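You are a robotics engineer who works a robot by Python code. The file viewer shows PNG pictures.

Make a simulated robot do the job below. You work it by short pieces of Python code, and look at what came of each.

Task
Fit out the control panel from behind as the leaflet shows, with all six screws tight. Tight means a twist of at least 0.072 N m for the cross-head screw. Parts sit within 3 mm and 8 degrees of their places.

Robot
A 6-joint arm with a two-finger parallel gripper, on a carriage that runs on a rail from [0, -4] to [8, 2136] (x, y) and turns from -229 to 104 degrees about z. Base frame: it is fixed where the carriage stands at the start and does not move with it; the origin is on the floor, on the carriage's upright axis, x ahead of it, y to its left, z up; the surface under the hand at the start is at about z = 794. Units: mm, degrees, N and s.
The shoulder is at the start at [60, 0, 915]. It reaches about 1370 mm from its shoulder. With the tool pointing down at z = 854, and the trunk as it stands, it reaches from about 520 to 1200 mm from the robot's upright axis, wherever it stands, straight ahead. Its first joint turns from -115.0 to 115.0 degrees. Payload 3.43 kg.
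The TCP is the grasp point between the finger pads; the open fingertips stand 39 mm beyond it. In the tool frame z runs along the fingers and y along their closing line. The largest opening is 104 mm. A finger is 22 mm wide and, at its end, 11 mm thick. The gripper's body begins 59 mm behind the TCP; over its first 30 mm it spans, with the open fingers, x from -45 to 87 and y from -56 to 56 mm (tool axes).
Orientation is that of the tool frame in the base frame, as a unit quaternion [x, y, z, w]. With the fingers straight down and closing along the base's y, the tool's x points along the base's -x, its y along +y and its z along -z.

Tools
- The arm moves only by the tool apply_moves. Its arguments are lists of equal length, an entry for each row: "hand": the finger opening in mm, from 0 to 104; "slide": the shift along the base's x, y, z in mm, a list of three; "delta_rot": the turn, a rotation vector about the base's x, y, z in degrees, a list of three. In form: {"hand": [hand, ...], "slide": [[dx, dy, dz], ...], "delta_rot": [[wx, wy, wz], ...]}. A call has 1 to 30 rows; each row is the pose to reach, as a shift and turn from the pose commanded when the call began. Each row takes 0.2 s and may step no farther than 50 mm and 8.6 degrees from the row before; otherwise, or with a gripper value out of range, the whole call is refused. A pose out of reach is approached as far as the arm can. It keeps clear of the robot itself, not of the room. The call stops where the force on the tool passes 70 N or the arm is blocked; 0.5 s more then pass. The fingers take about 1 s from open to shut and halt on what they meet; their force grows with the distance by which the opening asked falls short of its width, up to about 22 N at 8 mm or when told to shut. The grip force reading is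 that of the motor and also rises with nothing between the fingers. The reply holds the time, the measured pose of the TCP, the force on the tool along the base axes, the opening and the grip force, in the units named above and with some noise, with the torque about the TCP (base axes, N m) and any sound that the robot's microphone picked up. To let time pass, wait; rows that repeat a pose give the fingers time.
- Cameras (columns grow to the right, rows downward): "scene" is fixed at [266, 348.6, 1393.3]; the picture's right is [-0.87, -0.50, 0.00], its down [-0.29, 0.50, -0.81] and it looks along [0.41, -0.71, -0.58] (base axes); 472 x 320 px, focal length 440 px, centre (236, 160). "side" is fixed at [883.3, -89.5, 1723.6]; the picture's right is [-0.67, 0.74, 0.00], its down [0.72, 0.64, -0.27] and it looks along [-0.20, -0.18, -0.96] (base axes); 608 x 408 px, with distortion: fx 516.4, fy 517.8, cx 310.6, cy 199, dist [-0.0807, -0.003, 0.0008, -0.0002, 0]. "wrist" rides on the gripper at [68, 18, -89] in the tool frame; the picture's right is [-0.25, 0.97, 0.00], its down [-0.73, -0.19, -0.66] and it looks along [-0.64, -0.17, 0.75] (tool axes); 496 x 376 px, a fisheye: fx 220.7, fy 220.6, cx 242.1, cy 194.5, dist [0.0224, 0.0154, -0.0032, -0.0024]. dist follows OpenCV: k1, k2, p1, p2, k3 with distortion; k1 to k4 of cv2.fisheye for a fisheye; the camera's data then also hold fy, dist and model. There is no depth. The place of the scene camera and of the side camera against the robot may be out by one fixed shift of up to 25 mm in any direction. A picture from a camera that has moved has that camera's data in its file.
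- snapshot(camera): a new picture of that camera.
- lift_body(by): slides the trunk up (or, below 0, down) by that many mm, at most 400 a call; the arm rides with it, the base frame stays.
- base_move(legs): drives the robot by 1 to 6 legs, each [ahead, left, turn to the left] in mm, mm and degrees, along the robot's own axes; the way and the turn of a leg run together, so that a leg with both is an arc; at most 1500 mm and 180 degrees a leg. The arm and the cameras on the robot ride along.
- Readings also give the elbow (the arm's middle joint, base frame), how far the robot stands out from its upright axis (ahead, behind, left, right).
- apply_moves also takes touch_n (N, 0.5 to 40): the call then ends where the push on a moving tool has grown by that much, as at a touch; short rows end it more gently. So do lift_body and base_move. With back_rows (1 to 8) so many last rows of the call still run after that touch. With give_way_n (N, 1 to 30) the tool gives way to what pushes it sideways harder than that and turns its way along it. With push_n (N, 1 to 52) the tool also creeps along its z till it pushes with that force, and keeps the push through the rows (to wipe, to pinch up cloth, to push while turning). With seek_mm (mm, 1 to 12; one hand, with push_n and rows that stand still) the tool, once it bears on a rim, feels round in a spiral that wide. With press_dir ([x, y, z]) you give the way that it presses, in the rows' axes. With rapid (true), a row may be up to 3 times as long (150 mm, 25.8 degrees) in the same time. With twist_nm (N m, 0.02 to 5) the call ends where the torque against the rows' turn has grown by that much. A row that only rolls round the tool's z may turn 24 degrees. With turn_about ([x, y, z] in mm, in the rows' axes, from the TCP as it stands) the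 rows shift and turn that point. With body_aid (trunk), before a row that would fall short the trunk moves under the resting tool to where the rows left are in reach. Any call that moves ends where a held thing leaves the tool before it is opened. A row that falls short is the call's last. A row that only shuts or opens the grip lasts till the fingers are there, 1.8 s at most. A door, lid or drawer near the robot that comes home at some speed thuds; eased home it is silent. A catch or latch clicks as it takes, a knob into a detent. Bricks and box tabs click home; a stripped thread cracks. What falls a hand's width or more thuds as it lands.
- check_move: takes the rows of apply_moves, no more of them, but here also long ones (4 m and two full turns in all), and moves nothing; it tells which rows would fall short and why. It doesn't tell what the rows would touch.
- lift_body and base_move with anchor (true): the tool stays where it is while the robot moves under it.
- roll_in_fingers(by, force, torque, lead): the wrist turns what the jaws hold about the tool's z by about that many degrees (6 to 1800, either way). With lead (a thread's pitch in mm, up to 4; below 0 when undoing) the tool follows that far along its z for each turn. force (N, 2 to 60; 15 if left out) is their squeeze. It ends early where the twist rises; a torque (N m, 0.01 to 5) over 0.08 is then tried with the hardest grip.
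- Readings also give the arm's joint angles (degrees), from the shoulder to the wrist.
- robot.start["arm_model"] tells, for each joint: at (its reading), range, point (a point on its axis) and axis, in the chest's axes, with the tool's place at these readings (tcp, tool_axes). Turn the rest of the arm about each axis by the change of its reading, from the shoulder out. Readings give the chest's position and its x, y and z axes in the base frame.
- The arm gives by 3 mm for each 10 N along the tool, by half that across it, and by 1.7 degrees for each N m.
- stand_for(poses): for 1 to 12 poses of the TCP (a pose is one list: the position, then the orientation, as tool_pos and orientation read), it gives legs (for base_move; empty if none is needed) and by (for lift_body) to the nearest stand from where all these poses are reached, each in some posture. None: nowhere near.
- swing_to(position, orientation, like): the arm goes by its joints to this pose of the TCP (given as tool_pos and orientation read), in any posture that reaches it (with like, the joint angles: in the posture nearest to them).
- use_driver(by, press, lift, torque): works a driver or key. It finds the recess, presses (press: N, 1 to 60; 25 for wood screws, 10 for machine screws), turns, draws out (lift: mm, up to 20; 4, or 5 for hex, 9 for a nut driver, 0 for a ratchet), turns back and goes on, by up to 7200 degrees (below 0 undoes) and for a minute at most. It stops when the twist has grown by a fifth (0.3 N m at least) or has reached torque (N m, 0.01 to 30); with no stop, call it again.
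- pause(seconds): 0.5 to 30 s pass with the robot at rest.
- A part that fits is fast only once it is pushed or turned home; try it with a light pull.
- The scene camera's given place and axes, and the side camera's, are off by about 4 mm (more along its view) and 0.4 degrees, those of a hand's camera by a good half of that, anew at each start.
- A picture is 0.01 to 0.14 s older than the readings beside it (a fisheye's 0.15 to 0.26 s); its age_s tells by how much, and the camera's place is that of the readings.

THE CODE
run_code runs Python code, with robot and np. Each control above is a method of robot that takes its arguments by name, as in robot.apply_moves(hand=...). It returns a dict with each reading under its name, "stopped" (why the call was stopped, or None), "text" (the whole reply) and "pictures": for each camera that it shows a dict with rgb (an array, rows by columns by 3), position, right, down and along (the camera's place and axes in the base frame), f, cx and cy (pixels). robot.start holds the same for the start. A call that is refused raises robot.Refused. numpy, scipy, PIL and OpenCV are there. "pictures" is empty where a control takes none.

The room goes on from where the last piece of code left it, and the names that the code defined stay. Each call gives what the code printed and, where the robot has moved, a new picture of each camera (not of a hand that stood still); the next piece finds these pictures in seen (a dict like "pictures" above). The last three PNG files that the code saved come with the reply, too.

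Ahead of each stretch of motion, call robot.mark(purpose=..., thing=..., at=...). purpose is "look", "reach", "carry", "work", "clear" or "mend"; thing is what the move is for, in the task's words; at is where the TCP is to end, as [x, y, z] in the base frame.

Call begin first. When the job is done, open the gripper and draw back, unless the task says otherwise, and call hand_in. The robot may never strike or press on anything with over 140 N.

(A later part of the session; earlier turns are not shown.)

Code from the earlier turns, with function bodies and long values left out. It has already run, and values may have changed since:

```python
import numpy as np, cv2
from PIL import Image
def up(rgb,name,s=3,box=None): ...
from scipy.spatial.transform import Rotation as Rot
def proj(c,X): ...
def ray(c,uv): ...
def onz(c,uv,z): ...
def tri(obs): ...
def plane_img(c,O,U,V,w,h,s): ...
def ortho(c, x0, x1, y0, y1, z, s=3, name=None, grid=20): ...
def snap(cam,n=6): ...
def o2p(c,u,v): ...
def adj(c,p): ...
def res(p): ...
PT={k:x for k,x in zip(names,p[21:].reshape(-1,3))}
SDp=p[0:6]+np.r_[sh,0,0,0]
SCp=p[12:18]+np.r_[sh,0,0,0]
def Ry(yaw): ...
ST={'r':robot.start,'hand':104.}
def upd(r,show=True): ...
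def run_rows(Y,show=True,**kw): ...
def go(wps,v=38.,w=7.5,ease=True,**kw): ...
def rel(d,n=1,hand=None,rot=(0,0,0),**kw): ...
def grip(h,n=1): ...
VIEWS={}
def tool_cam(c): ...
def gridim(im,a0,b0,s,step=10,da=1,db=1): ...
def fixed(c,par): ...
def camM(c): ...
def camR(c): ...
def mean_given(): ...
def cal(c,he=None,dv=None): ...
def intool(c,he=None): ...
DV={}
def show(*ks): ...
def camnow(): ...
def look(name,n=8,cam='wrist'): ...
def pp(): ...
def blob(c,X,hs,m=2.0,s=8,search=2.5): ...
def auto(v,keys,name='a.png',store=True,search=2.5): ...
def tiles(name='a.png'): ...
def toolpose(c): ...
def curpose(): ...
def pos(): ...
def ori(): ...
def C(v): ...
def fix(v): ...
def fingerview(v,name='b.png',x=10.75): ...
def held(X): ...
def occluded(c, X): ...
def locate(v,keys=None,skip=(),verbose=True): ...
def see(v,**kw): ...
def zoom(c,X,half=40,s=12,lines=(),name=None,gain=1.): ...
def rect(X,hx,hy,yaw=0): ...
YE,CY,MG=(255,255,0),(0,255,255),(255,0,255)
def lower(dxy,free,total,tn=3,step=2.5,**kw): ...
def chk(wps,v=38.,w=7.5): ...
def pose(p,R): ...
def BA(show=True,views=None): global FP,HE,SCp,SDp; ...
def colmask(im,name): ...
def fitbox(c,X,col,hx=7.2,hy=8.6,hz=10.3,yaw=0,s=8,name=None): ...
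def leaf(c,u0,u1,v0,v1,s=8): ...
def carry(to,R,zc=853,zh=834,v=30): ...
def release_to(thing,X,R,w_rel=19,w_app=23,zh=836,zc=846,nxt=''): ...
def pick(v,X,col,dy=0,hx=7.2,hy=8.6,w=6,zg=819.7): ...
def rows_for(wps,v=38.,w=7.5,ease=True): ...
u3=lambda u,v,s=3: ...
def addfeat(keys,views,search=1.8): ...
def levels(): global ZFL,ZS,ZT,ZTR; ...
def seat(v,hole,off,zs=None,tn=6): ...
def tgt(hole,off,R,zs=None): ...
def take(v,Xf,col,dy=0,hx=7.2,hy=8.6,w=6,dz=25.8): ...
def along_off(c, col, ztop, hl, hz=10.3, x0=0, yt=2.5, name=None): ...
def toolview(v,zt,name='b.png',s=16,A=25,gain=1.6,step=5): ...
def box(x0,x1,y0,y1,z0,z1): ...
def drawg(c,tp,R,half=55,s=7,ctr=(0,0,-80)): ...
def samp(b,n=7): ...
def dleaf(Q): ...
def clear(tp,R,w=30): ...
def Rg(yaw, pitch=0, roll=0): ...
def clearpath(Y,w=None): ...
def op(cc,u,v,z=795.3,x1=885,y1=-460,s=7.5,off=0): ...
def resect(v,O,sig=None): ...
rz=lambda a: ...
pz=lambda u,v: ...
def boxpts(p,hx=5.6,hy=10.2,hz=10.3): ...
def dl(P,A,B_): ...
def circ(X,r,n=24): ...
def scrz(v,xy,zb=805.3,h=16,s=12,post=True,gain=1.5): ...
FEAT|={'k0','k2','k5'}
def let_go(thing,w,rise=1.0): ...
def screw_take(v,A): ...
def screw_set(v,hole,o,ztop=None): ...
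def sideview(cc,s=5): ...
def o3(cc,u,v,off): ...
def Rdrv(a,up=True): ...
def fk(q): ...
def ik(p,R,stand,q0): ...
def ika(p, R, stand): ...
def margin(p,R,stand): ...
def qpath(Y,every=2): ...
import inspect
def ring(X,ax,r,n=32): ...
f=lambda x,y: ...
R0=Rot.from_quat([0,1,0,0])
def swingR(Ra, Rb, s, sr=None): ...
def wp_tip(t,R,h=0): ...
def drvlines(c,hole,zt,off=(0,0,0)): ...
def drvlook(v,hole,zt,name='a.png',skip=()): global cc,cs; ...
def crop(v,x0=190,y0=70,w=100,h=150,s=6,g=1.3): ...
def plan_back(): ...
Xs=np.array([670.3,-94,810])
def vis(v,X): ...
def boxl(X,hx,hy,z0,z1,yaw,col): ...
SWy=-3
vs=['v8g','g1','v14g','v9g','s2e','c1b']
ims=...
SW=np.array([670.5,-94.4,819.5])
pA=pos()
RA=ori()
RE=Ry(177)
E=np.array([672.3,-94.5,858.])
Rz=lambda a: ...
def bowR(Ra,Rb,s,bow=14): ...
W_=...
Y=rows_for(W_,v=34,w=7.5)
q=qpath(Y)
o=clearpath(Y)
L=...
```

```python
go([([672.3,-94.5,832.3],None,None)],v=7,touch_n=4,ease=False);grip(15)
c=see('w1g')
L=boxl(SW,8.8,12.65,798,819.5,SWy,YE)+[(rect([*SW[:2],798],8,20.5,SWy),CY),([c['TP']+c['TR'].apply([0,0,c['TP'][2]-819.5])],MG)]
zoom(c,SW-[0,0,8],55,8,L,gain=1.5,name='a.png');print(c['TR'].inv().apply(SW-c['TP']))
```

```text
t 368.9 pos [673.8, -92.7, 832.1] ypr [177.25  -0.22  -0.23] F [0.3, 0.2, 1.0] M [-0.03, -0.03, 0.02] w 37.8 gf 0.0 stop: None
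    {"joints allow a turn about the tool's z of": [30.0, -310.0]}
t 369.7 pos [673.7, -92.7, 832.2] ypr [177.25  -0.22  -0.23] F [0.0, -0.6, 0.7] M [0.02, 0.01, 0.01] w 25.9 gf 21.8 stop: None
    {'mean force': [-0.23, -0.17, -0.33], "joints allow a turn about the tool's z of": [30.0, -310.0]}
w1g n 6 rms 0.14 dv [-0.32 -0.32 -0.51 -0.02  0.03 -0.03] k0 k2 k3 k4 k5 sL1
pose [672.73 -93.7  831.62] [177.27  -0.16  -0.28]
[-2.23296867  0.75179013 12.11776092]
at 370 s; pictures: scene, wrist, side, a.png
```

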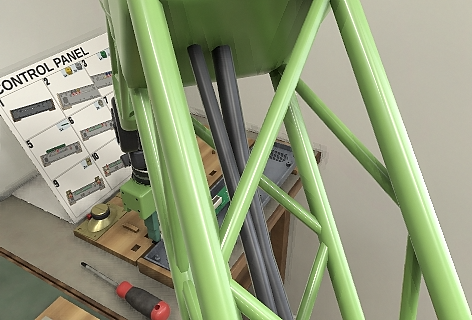

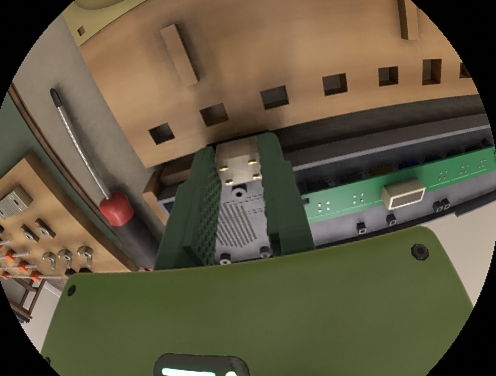

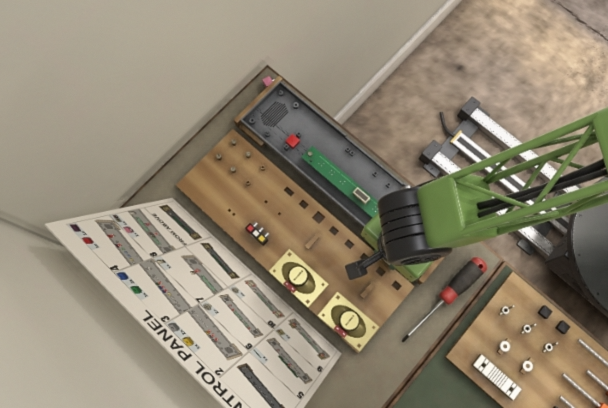

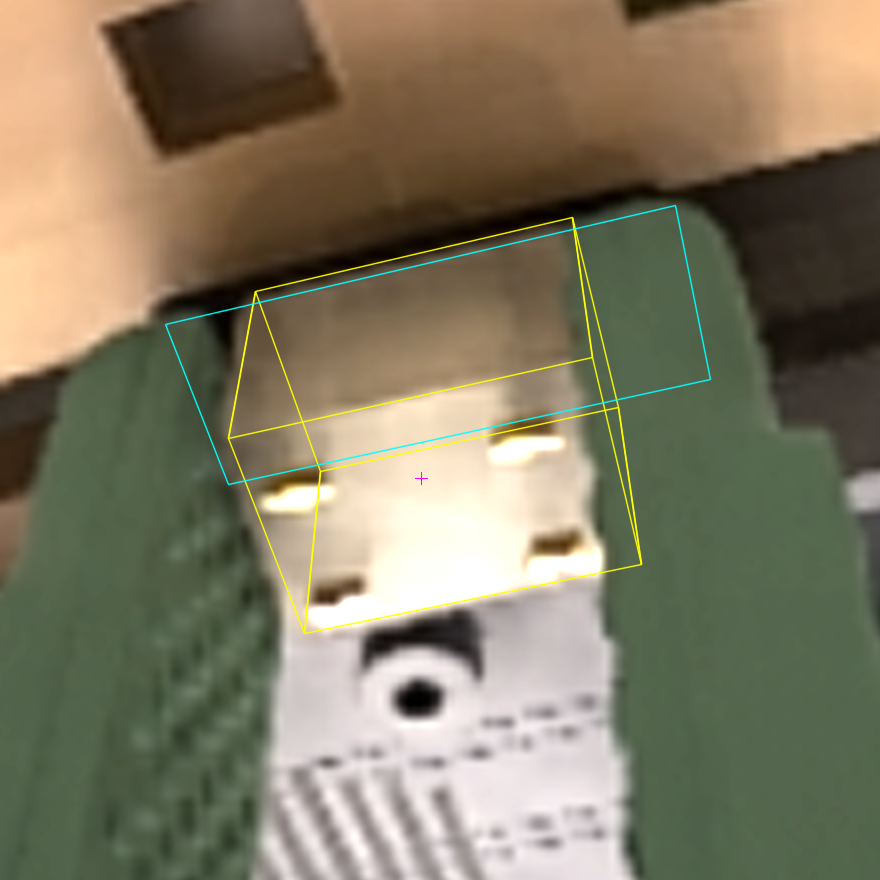

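```python
oW=np.array([-2.2,-0.3,12.1]);RE=Ry(-90.3);WC=(PT['wA']+PT['wB'])/2
E=np.r_[WC[:2]-RE.apply(oW)[:2],864.];pA=pos()
robot.mark(purpose='carry',thing='white switch',at=[float(E[0]),float(E[1]),850.])
W_=[(pA+[0.7,0,16],None,None),(pA+[0,-8,52],None,None),(np.r_[E[:2]+[4,22],884],RE,None),(E+[0,0,7],RE,None),(E,RE,None)]
Y=rows_for(W_,v=32,w=7.5);q=qpath(Y);clearpath(Y)
r=run_rows(Y);c=see('w2',skip=['wA','wB'])
cs=adj(look('s',8,'side'),SDp);cc=adj(look('s',8,'scene'),SCp)
def swl(c,o):
    X=c['TP']+c['TR'].apply(o);yw=(c['TR']*R0.inv()).as_euler('zyx',degrees=True)[0]
    return boxl(X,8.8,12.9,X[2]-21.5,X[2],yw,YE)+[(rect(X-[0,0,21.5],9.5,20.5,yw),CY)]+[(circ(PT[k],1.5),MG) for k in('wA','wB')],X
L,X=swl(c,oW);print(X,WC)
ims=[zoom(c,X-[0,0,18],55,8,L,gain=1.5),zoom(cc,X-[0,0,18],22,20,L,gain=1.3)]
Image.fromarray(np.hstack(ims)).save('a.png')
ims=[zoom(cs,X-[0,0,18],22,20,L,gain=1.3),zoom(cc,X-[0,0,18],22,20,[],gain=1.5)]
Image.fromarray(np.hstack(ims)).save('b.png')
```

```text
min margin [ 15.1  58.8  48.2 163.8  57.6  29.4] max step [0.9 1.5 2.7 0.  2.6 9.1] end [11. 53. 70.  0. 57. 36.]
min wall 103.9 leaf 144.3 bodyz 902
t 374.8 pos [621.9, -363.6, 863.4] ypr [-90.4    0.08  -0.4 ] F [-0.2, -0.5, 0.3] M [0.02, 0.0, 0.01] w 25.9 gf 21.6 stop: None
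    {"joints allow a turn about the tool's z of": [130.0, -200.0]}
w2 n 7 rms 0.08 dv [ 0.35  0.52  0.55  0.05 -0.01 -0.06] jA jB k7 t1 t2 t3 t4
pose [ 622.51 -363.45  863.81] [-90.56   0.04  -0.34]
[ 622.17897833 -365.7143205   851.71880916] [ 621.48303542 -366.27300109  813.53758272]
at 375 s; pictures: scene, wrist, side, a.png, b.png
```

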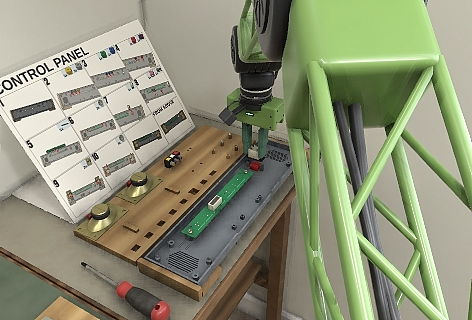

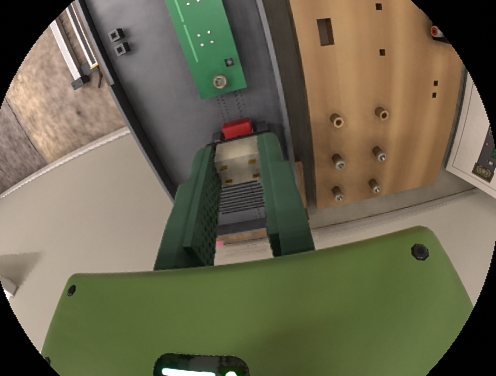

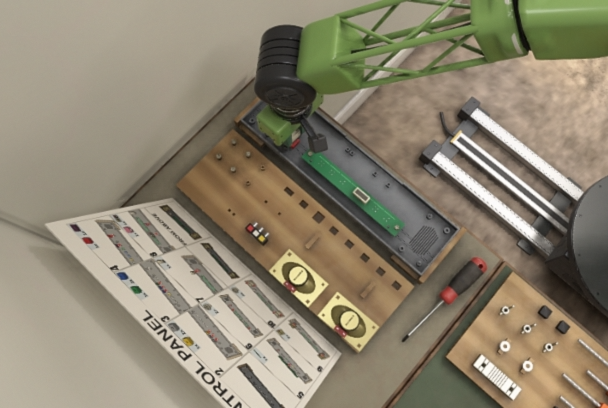

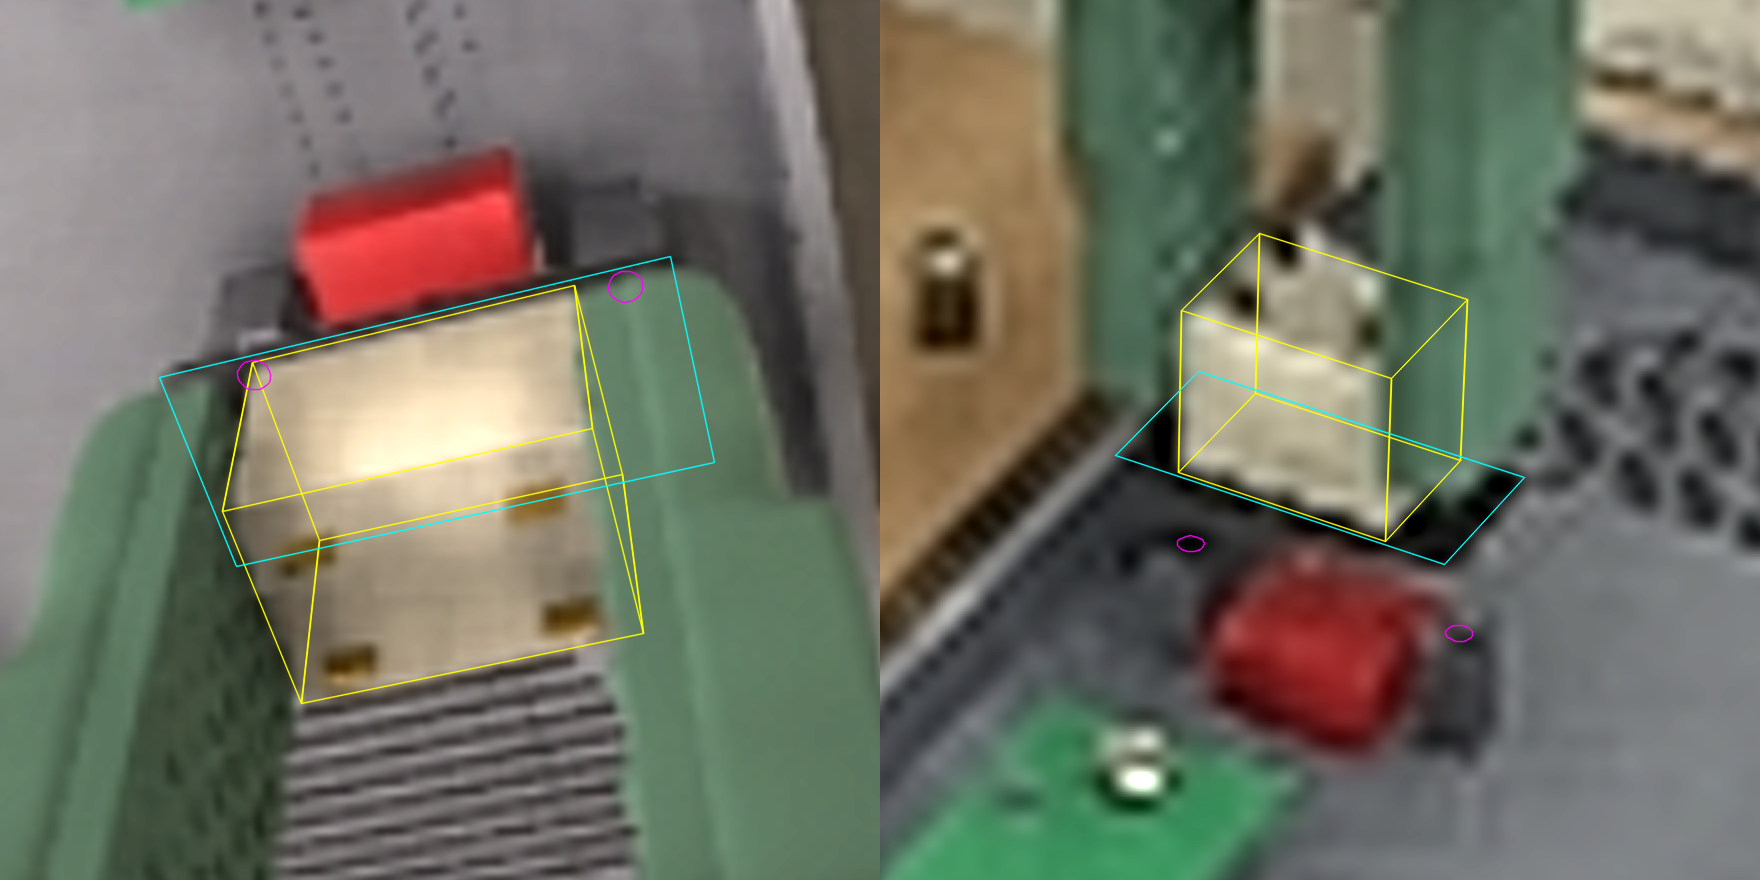

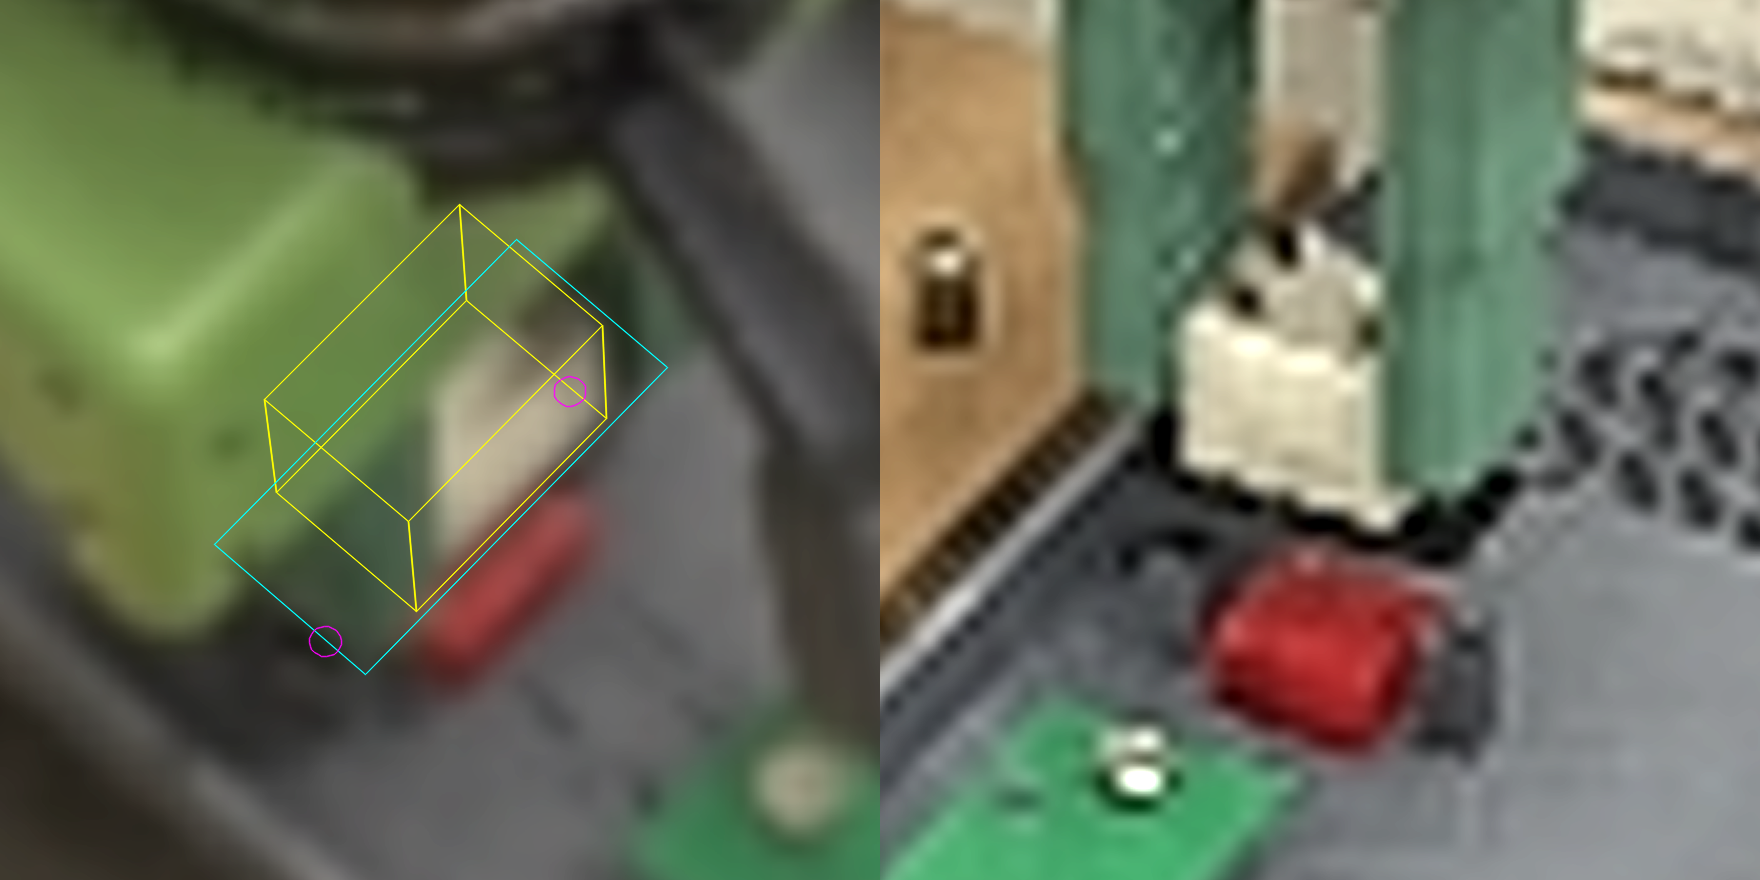

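```python
r=lower((WC-X)[:2],5,16.5,tn=4,step=1.6)
c=see('w3',skip=['wA','wB']);L,X=swl(c,oW);print(X-WC)
cc=adj(look('s',8,'scene'),SCp)
ims=[zoom(c,X-[0,0,18],55,8,L,gain=1.5),zoom(cc,X-[0,0,18],22,20,[],gain=1.6)]
Image.fromarray(np.hstack(ims)).save('a.png')
```

```text
t 376.1 pos [621.4, -364.2, 857.7] ypr [-90.49   0.16  -0.32] F [0.2, 0.4, -0.1] M [0.03, 0.0, 0.02] w 25.9 gf 21.9 stop: stopped in row 4: the force on the tool changed by as much as was asked; the commanded pose now lies on the row's line, as far along as the tool got
    {"joints allow a turn about the tool's z of": [130.0, -200.0], 'stopped in row 4': "the force on the tool changed by as much as was asked; the commanded pose now lies on the row's line, as far along as the tool got"}
w3 n 6 rms 0.07 dv [ 0.23  0.03 -0.19 -0.03 -0.05 -0.03] jA jB k7 t2 t3 t4
pose [ 621.45 -363.87  857.01] [-90.5    0.08  -0.32]
[-0.37157457  0.14174165 31.38161273]
at 376 s; pictures: scene, wrist, side, a.png
```

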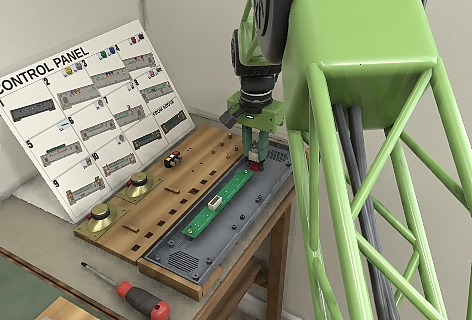

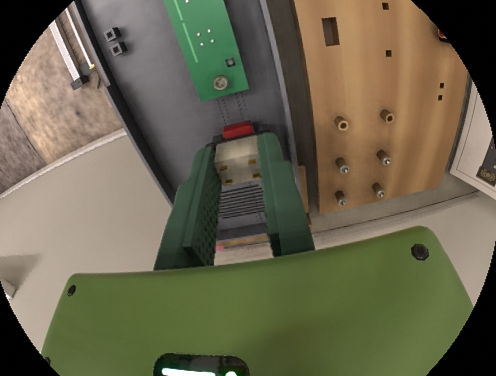

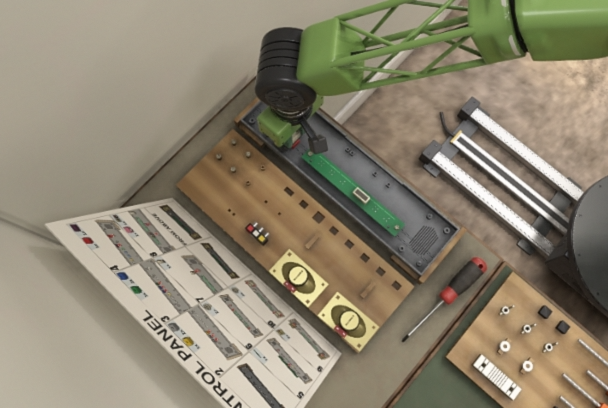

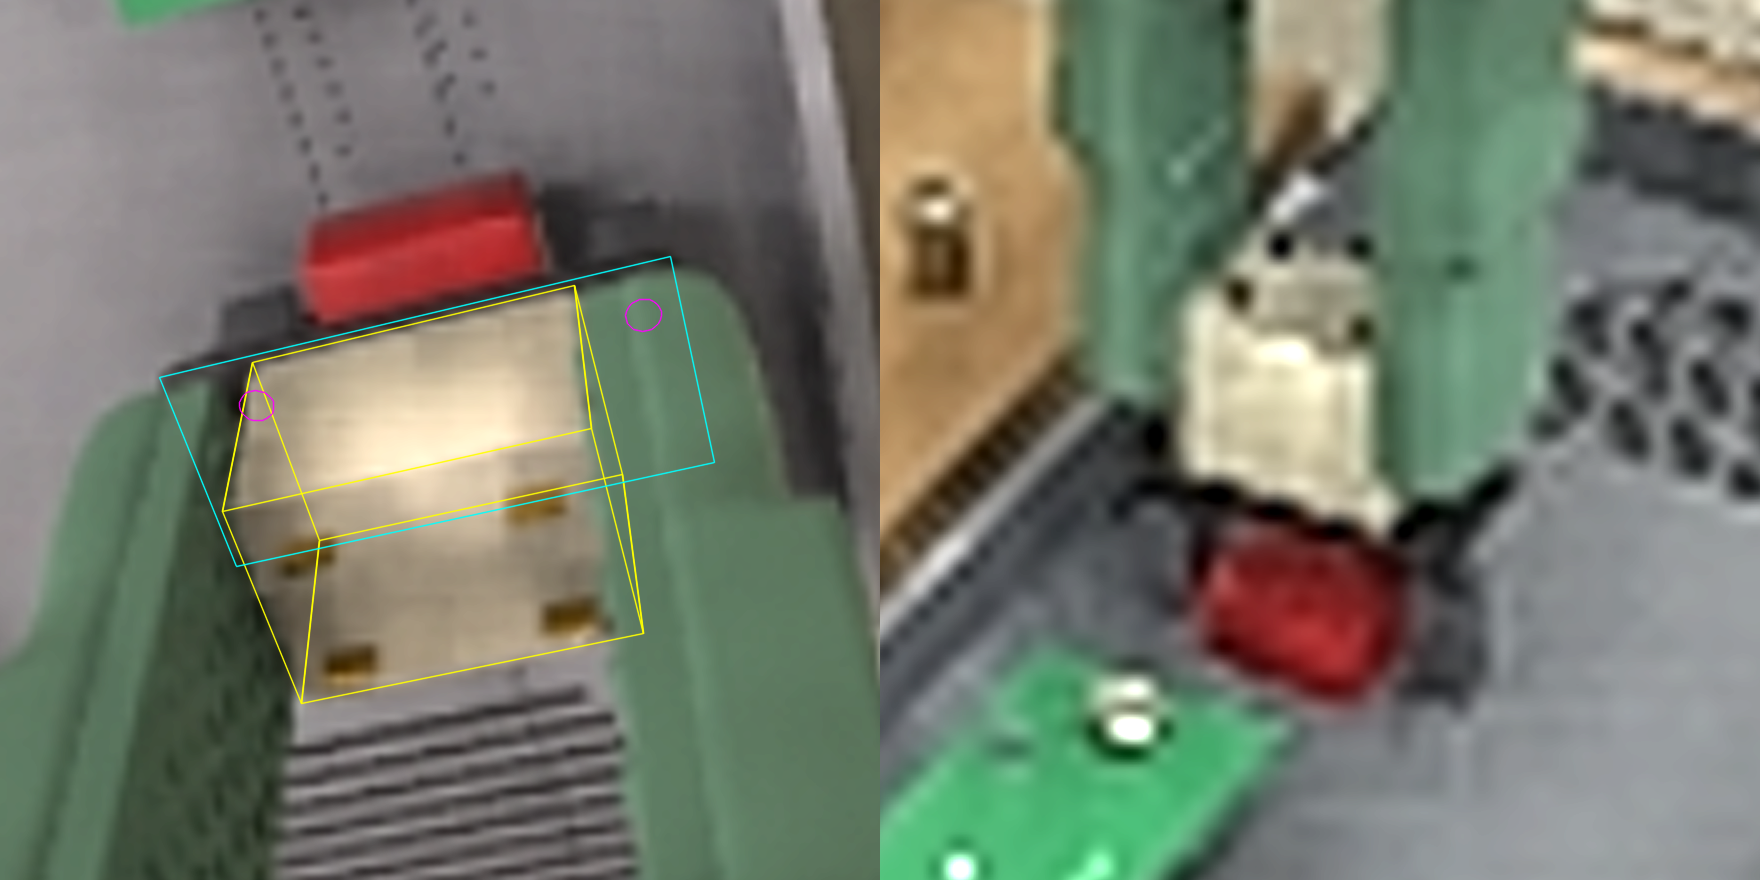

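```python
a=toolview('w3',12.1,None,s=22,A=20,gain=1.6)
b=ortho(C('w1'),650.5,690.5,-114.4,-74.4,819.5,22,None) if False else None
Image.fromarray(a).save('a.png')
cand=[(round(np.linalg.norm(C(v)['position']-WC)),v,np.round(C(v)['position']-WC).tolist()) for v in VIEWS if vis(v,WC) and v in DV]
print(sorted(cand)[:14])
```

```text
[(98, 'g2', [-16.0, 11.0, 96.0]), (122, 'c8b', [-66.0, 19.0, 100.0]), (126, 'v5', [-16.0, 9.0, 124.0]), (135, 'c8', [-66.0, 20.0, 117.0]), (147, 's1g', [94.0, 58.0, 98.0]), (150, 's1d', [53.0, 86.0, 112.0]), (150, 'w3', [20.0, 68.0, 132.0]), (157, 'w2', [21.0, 69.0, 139.0]), (159, 'v15', [94.0, 58.0, 113.0]), (162, 's1c', [53.0, 87.0, 125.0]), (170, 'v3', [-32.0, 83.0, 145.0]), (170, 'v4', [-31.0, 82.0, 145.0]), (177, 's2g', [135.0, 57.0, 98.0]), (180, 'v10g', [10.0, 152.0, 96.0])]
at 376 s; pictures: a.png
```

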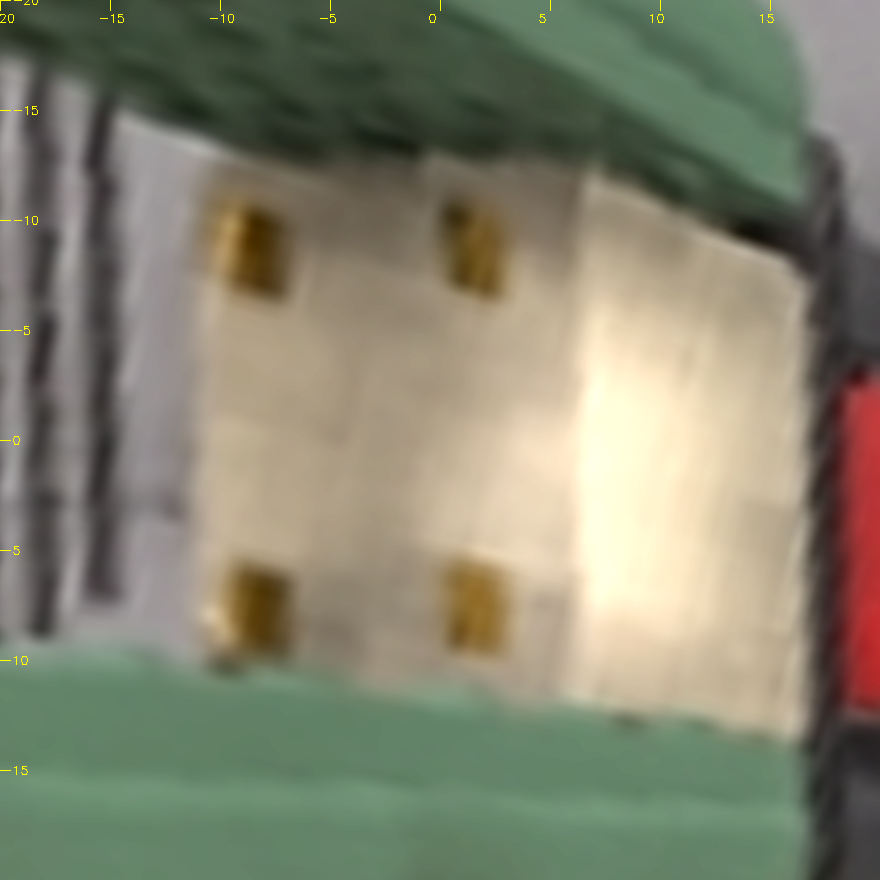

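```python
robot.mark(purpose='work',thing='white switch',at=[621.8,-364.,849.6])
r=run_rows([[0,0,0,0,0,0,ST['hand']]]*3,push_n=15,seek_mm=2);print(r['text'])
c=see('w4',skip=['wA','wB']);L,X=swl(c,oW);print(X-WC)
cc=adj(look('s',8,'scene'),SCp)
ims=[zoom(c,X-[0,0,18],55,8,L,gain=1.5),zoom(cc,X-[0,0,18],22,20,[],gain=1.6)]
Image.fromarray(np.hstack(ims)).save('a.png')
```

```text
t 379.5 pos [622.3, -364.1, 850.1] ypr [-90.33  -0.24  -0.57] F [1.1, -0.7, 3.2] M [-0.03, -0.04, -0.01] w 25.9 gf 21.9 stop: stopped in row 3: it sank and bears again, or is held from two sides; the commanded pose is now the measured one
    {'mean force': [0.81, 1.64, 6.75], "joints allow a turn about the tool's z of": [130.0, -200.0], 'the tool went since the first touch': [-0.1, 0.3, -4.6], 'heard': 'snap', 'stopped in row 3': 'it sank and bears again, or is held from two sides; the commanded pose is now the measured one'}
t: 379.5
tool_pos: [622.3, -364.1, 850.1]
orientation: [0.709, 0.705, -0.002, 0.005]
wrist_force: [1.1, -0.7, 3.2]
mean force: [0.81, 1.64, 6.75]
moment: [-0.03, -0.04, -0.01]
grip_width: 25.9
gripper_force: 21.9
joint angles: [11.2, 53.5, 0.0, 71.3, -0.2, 54.6, 36.1]
elbow: [388.6, -30.5, 1287.3]
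joints allow a turn about the tool's z of: [130.0, -200.0]
the tool went since the first touch: [-0.1, 0.3, -4.6]
trunk travel left (down, up): [-530.0, 460.0]
robot x, y, heading: [-1.4, 478.7, -43.2]
stands out: [1092.0, 1382.0, 1472.0, 616.0]
chest position: [2.9, 481.9, 914.3]
chest axes: [[0.73, -0.6835, 0.0001], [0.6835, 0.73, 0.0], [-0.0001, 0.0001, 1.0]]
heard: snap
stopped in row 3: it sank and bears again, or is held from two sides; the commanded pose is now the measured one
w4 n 6 rms 0.08 dv [-0.24  0.17 -0.8  -0.03  0.   -0.05] jA jB k7 t2 t3 t4
pose [ 621.52 -363.63  849.47] [-90.38  -0.21  -0.62]
[-0.23624621  0.31293839 23.85660997]
at 379 s; pictures: scene, wrist, side, a.png
```

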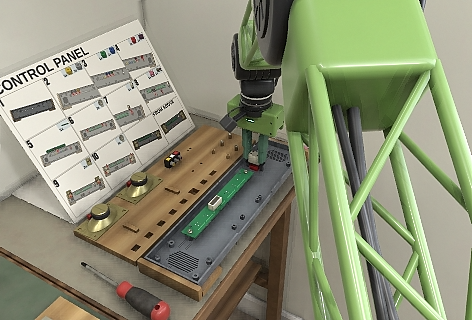

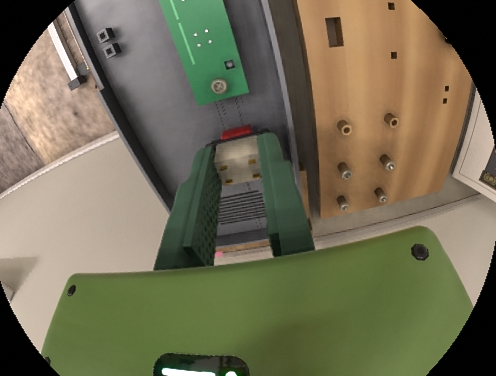

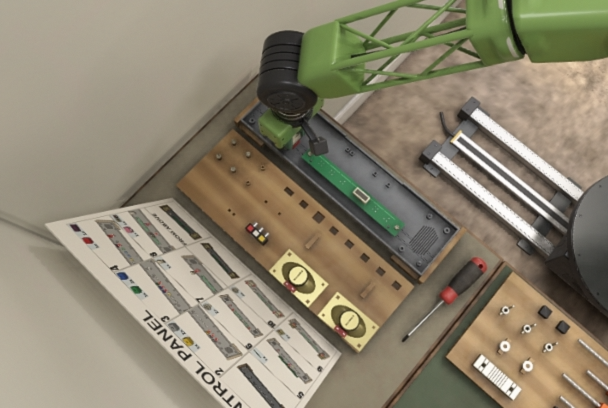

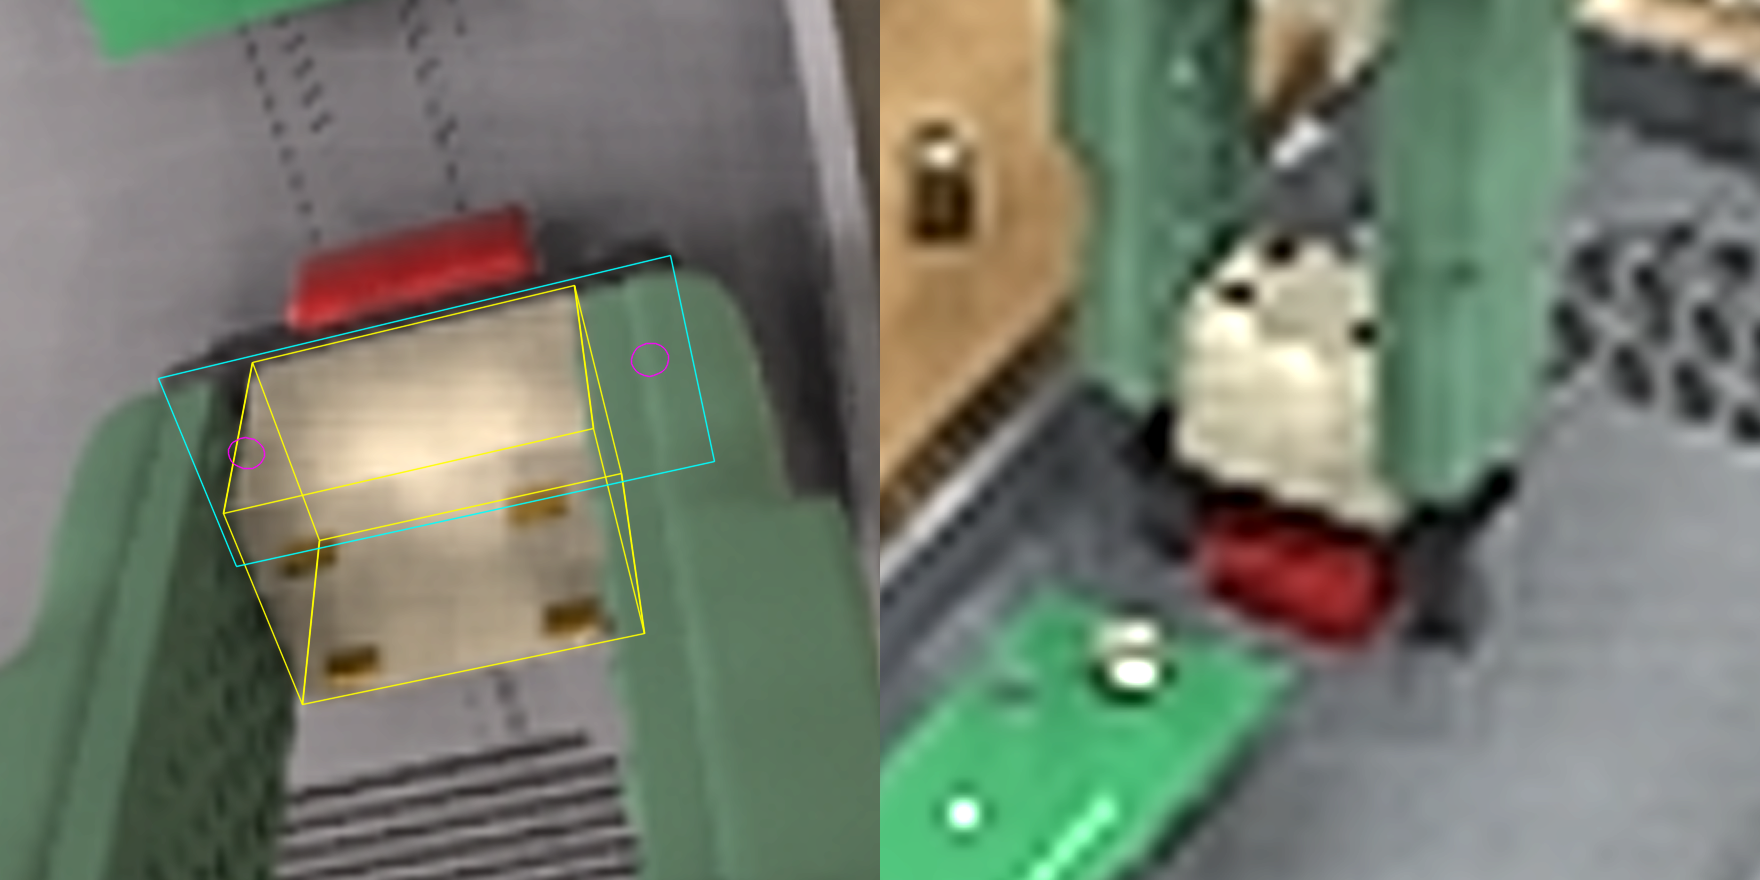

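```python
h=ST['hand']
r=run_rows([[0,0,z,0,0,0,h] for z in (.6,1.2,1.8,1.8,1.8)],touch_n=7)
c=see('w5',skip=['wA','wB']);L,X=swl(c,oW);print(X-WC)
```

```text
t 380.6 pos [622.3, -364.3, 850.2] ypr [-90.32  -0.08  -0.24] F [-1.8, 3.5, -1.2] M [0.15, -0.02, -0.02] w 25.9 gf 21.8 stop: None
    {'mean force': [-2.2, 3.05, -1.92], "joints allow a turn about the tool's z of": [130.0, -200.0]}
w5 n 6 rms 0.07 dv [-0.05 -0.12 -0.36 -0.04 -0.03 -0.06] jA jB k7 t2 t3 t4
pose [ 621.59 -363.84  849.49] [-90.37  -0.13  -0.33]
[-0.1842083   0.16475832 23.86429652]
at 381 s; pictures: scene, wrist, side
```

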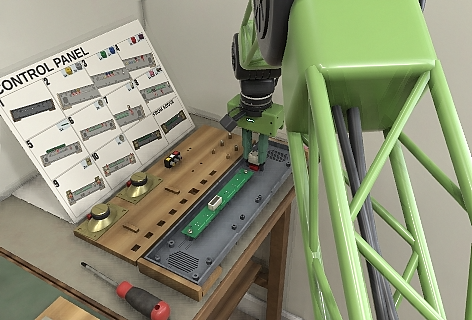

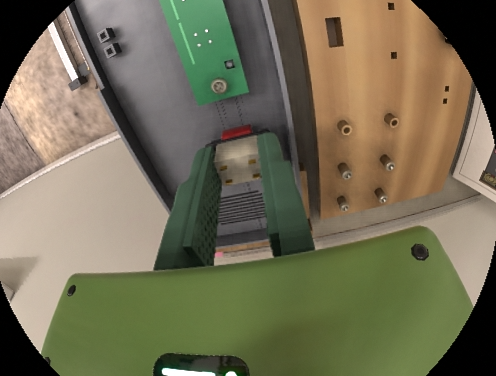

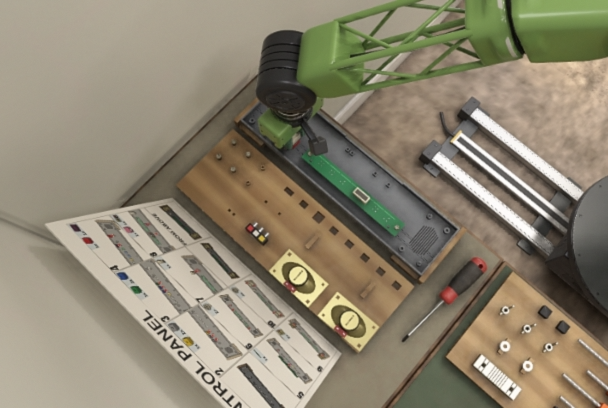

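```python
for k in ('wA','wB'): FEAT.pop(k,None) if isinstance(FEAT,dict) else FEAT.discard(k) if isinstance(FEAT,set) else FEAT.remove(k)
PK=np.array([557,-493,799.5])
cand=[(round(np.linalg.norm(C(v)['position']-PK)),v,np.round(C(v)['position']-PK).tolist()) for v in VIEWS if vis(v,PK) and v in DV]
print(sorted(cand)[:24])
vs=[v for _,v,_ in sorted(cand)[:6]]
L=boxl(PK,8.5,8.5,782.5,799.5,-12,YE)
ims=[]
for v in vs:
    hf=min(60,7000/np.linalg.norm(C(v)['position']-PK));ims.append(zoom(C(v),PK-[0,0,6],hf,300/hf,L,gain=1.3)[:598,:598])
Image.fromarray(np.vstack([np.hstack(ims[:3]),np.hstack(ims[3:])])).save('a.png')
```

```text
[(185, 'c8b', [-2.0, 146.0, 114.0]), (197, 'c8', [-1.0, 147.0, 131.0]), (200, 'v5', [48.0, 136.0, 138.0]), (265, 'v4', [33.0, 209.0, 159.0]), (266, 'v3', [33.0, 210.0, 159.0]), (365, 'd7', [-0.0, 194.0, 310.0]), (366, 'd8', [133.0, 165.0, 299.0]), (379, 'd9', [39.0, 238.0, 292.0]), (446, 'v0', [7.0, 255.0, 366.0]), (489, 'd4', [132.0, 363.0, 300.0]), (490, 'd6', [-4.0, 392.0, 294.0]), (508, 'd5', [133.0, 389.0, 298.0])]
at 381 s; pictures: a.png
```

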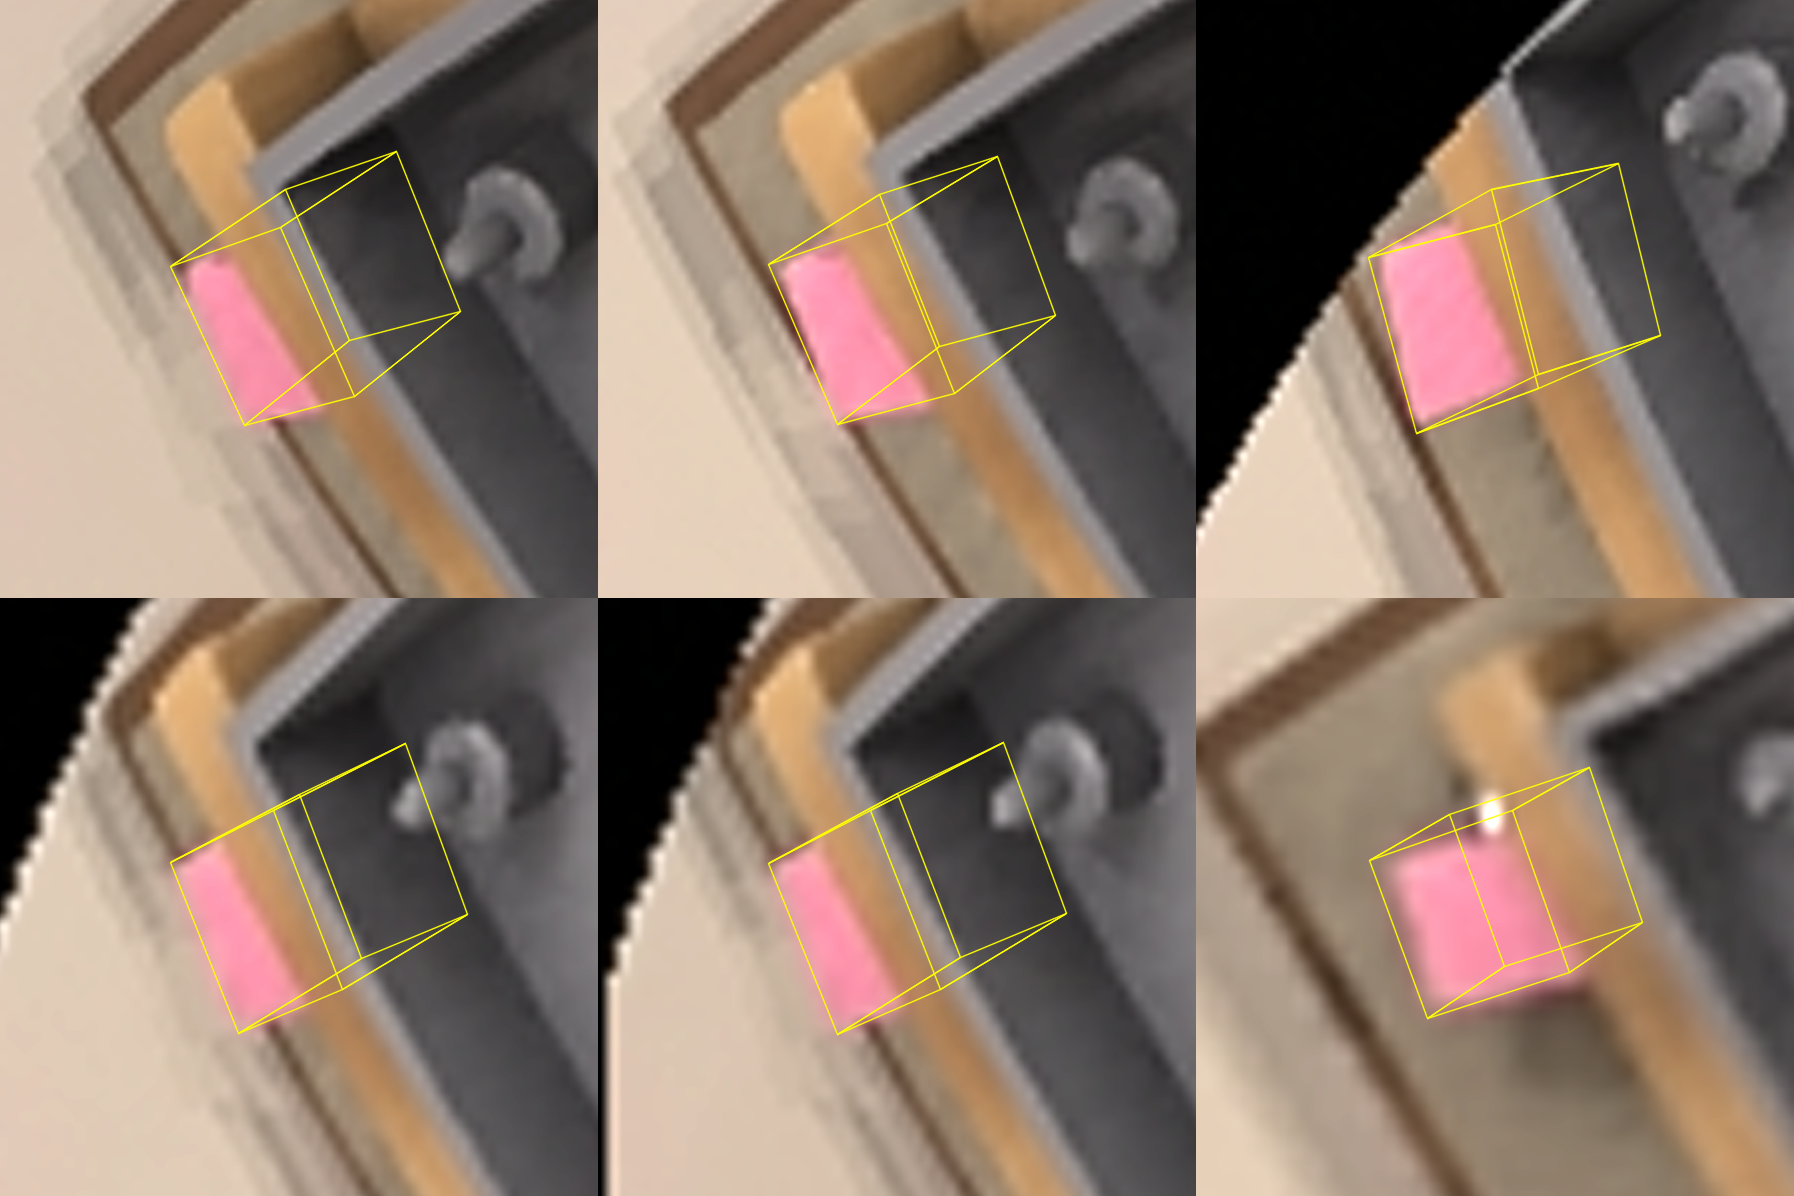

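```python
cs=adj(look('s',12,'side'),SDp)
ims=[]
for k in [C('d7'),C('d8'),C('d9'),C('v0'),C('d4'),cs]:
    hf=7000/np.linalg.norm(k['position']-PK)*k['f']/220;ims.append(zoom(k,PK-[0,0,6],hf,300/hf,[([PK],YE)],gain=1.3)[:598,:598]);print(round(hf,3))
Image.fromarray(np.vstack([np.hstack(ims[:3]),np.hstack(ims[3:])])).save('a.png')
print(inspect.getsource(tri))
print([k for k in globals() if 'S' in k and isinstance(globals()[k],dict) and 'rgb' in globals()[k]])
```

```text
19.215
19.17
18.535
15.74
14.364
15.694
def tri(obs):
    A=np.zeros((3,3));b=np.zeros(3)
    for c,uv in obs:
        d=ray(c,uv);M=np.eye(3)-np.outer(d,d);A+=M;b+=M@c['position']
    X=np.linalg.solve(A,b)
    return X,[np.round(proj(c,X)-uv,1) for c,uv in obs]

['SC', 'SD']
at 381 s; pictures: a.png
```

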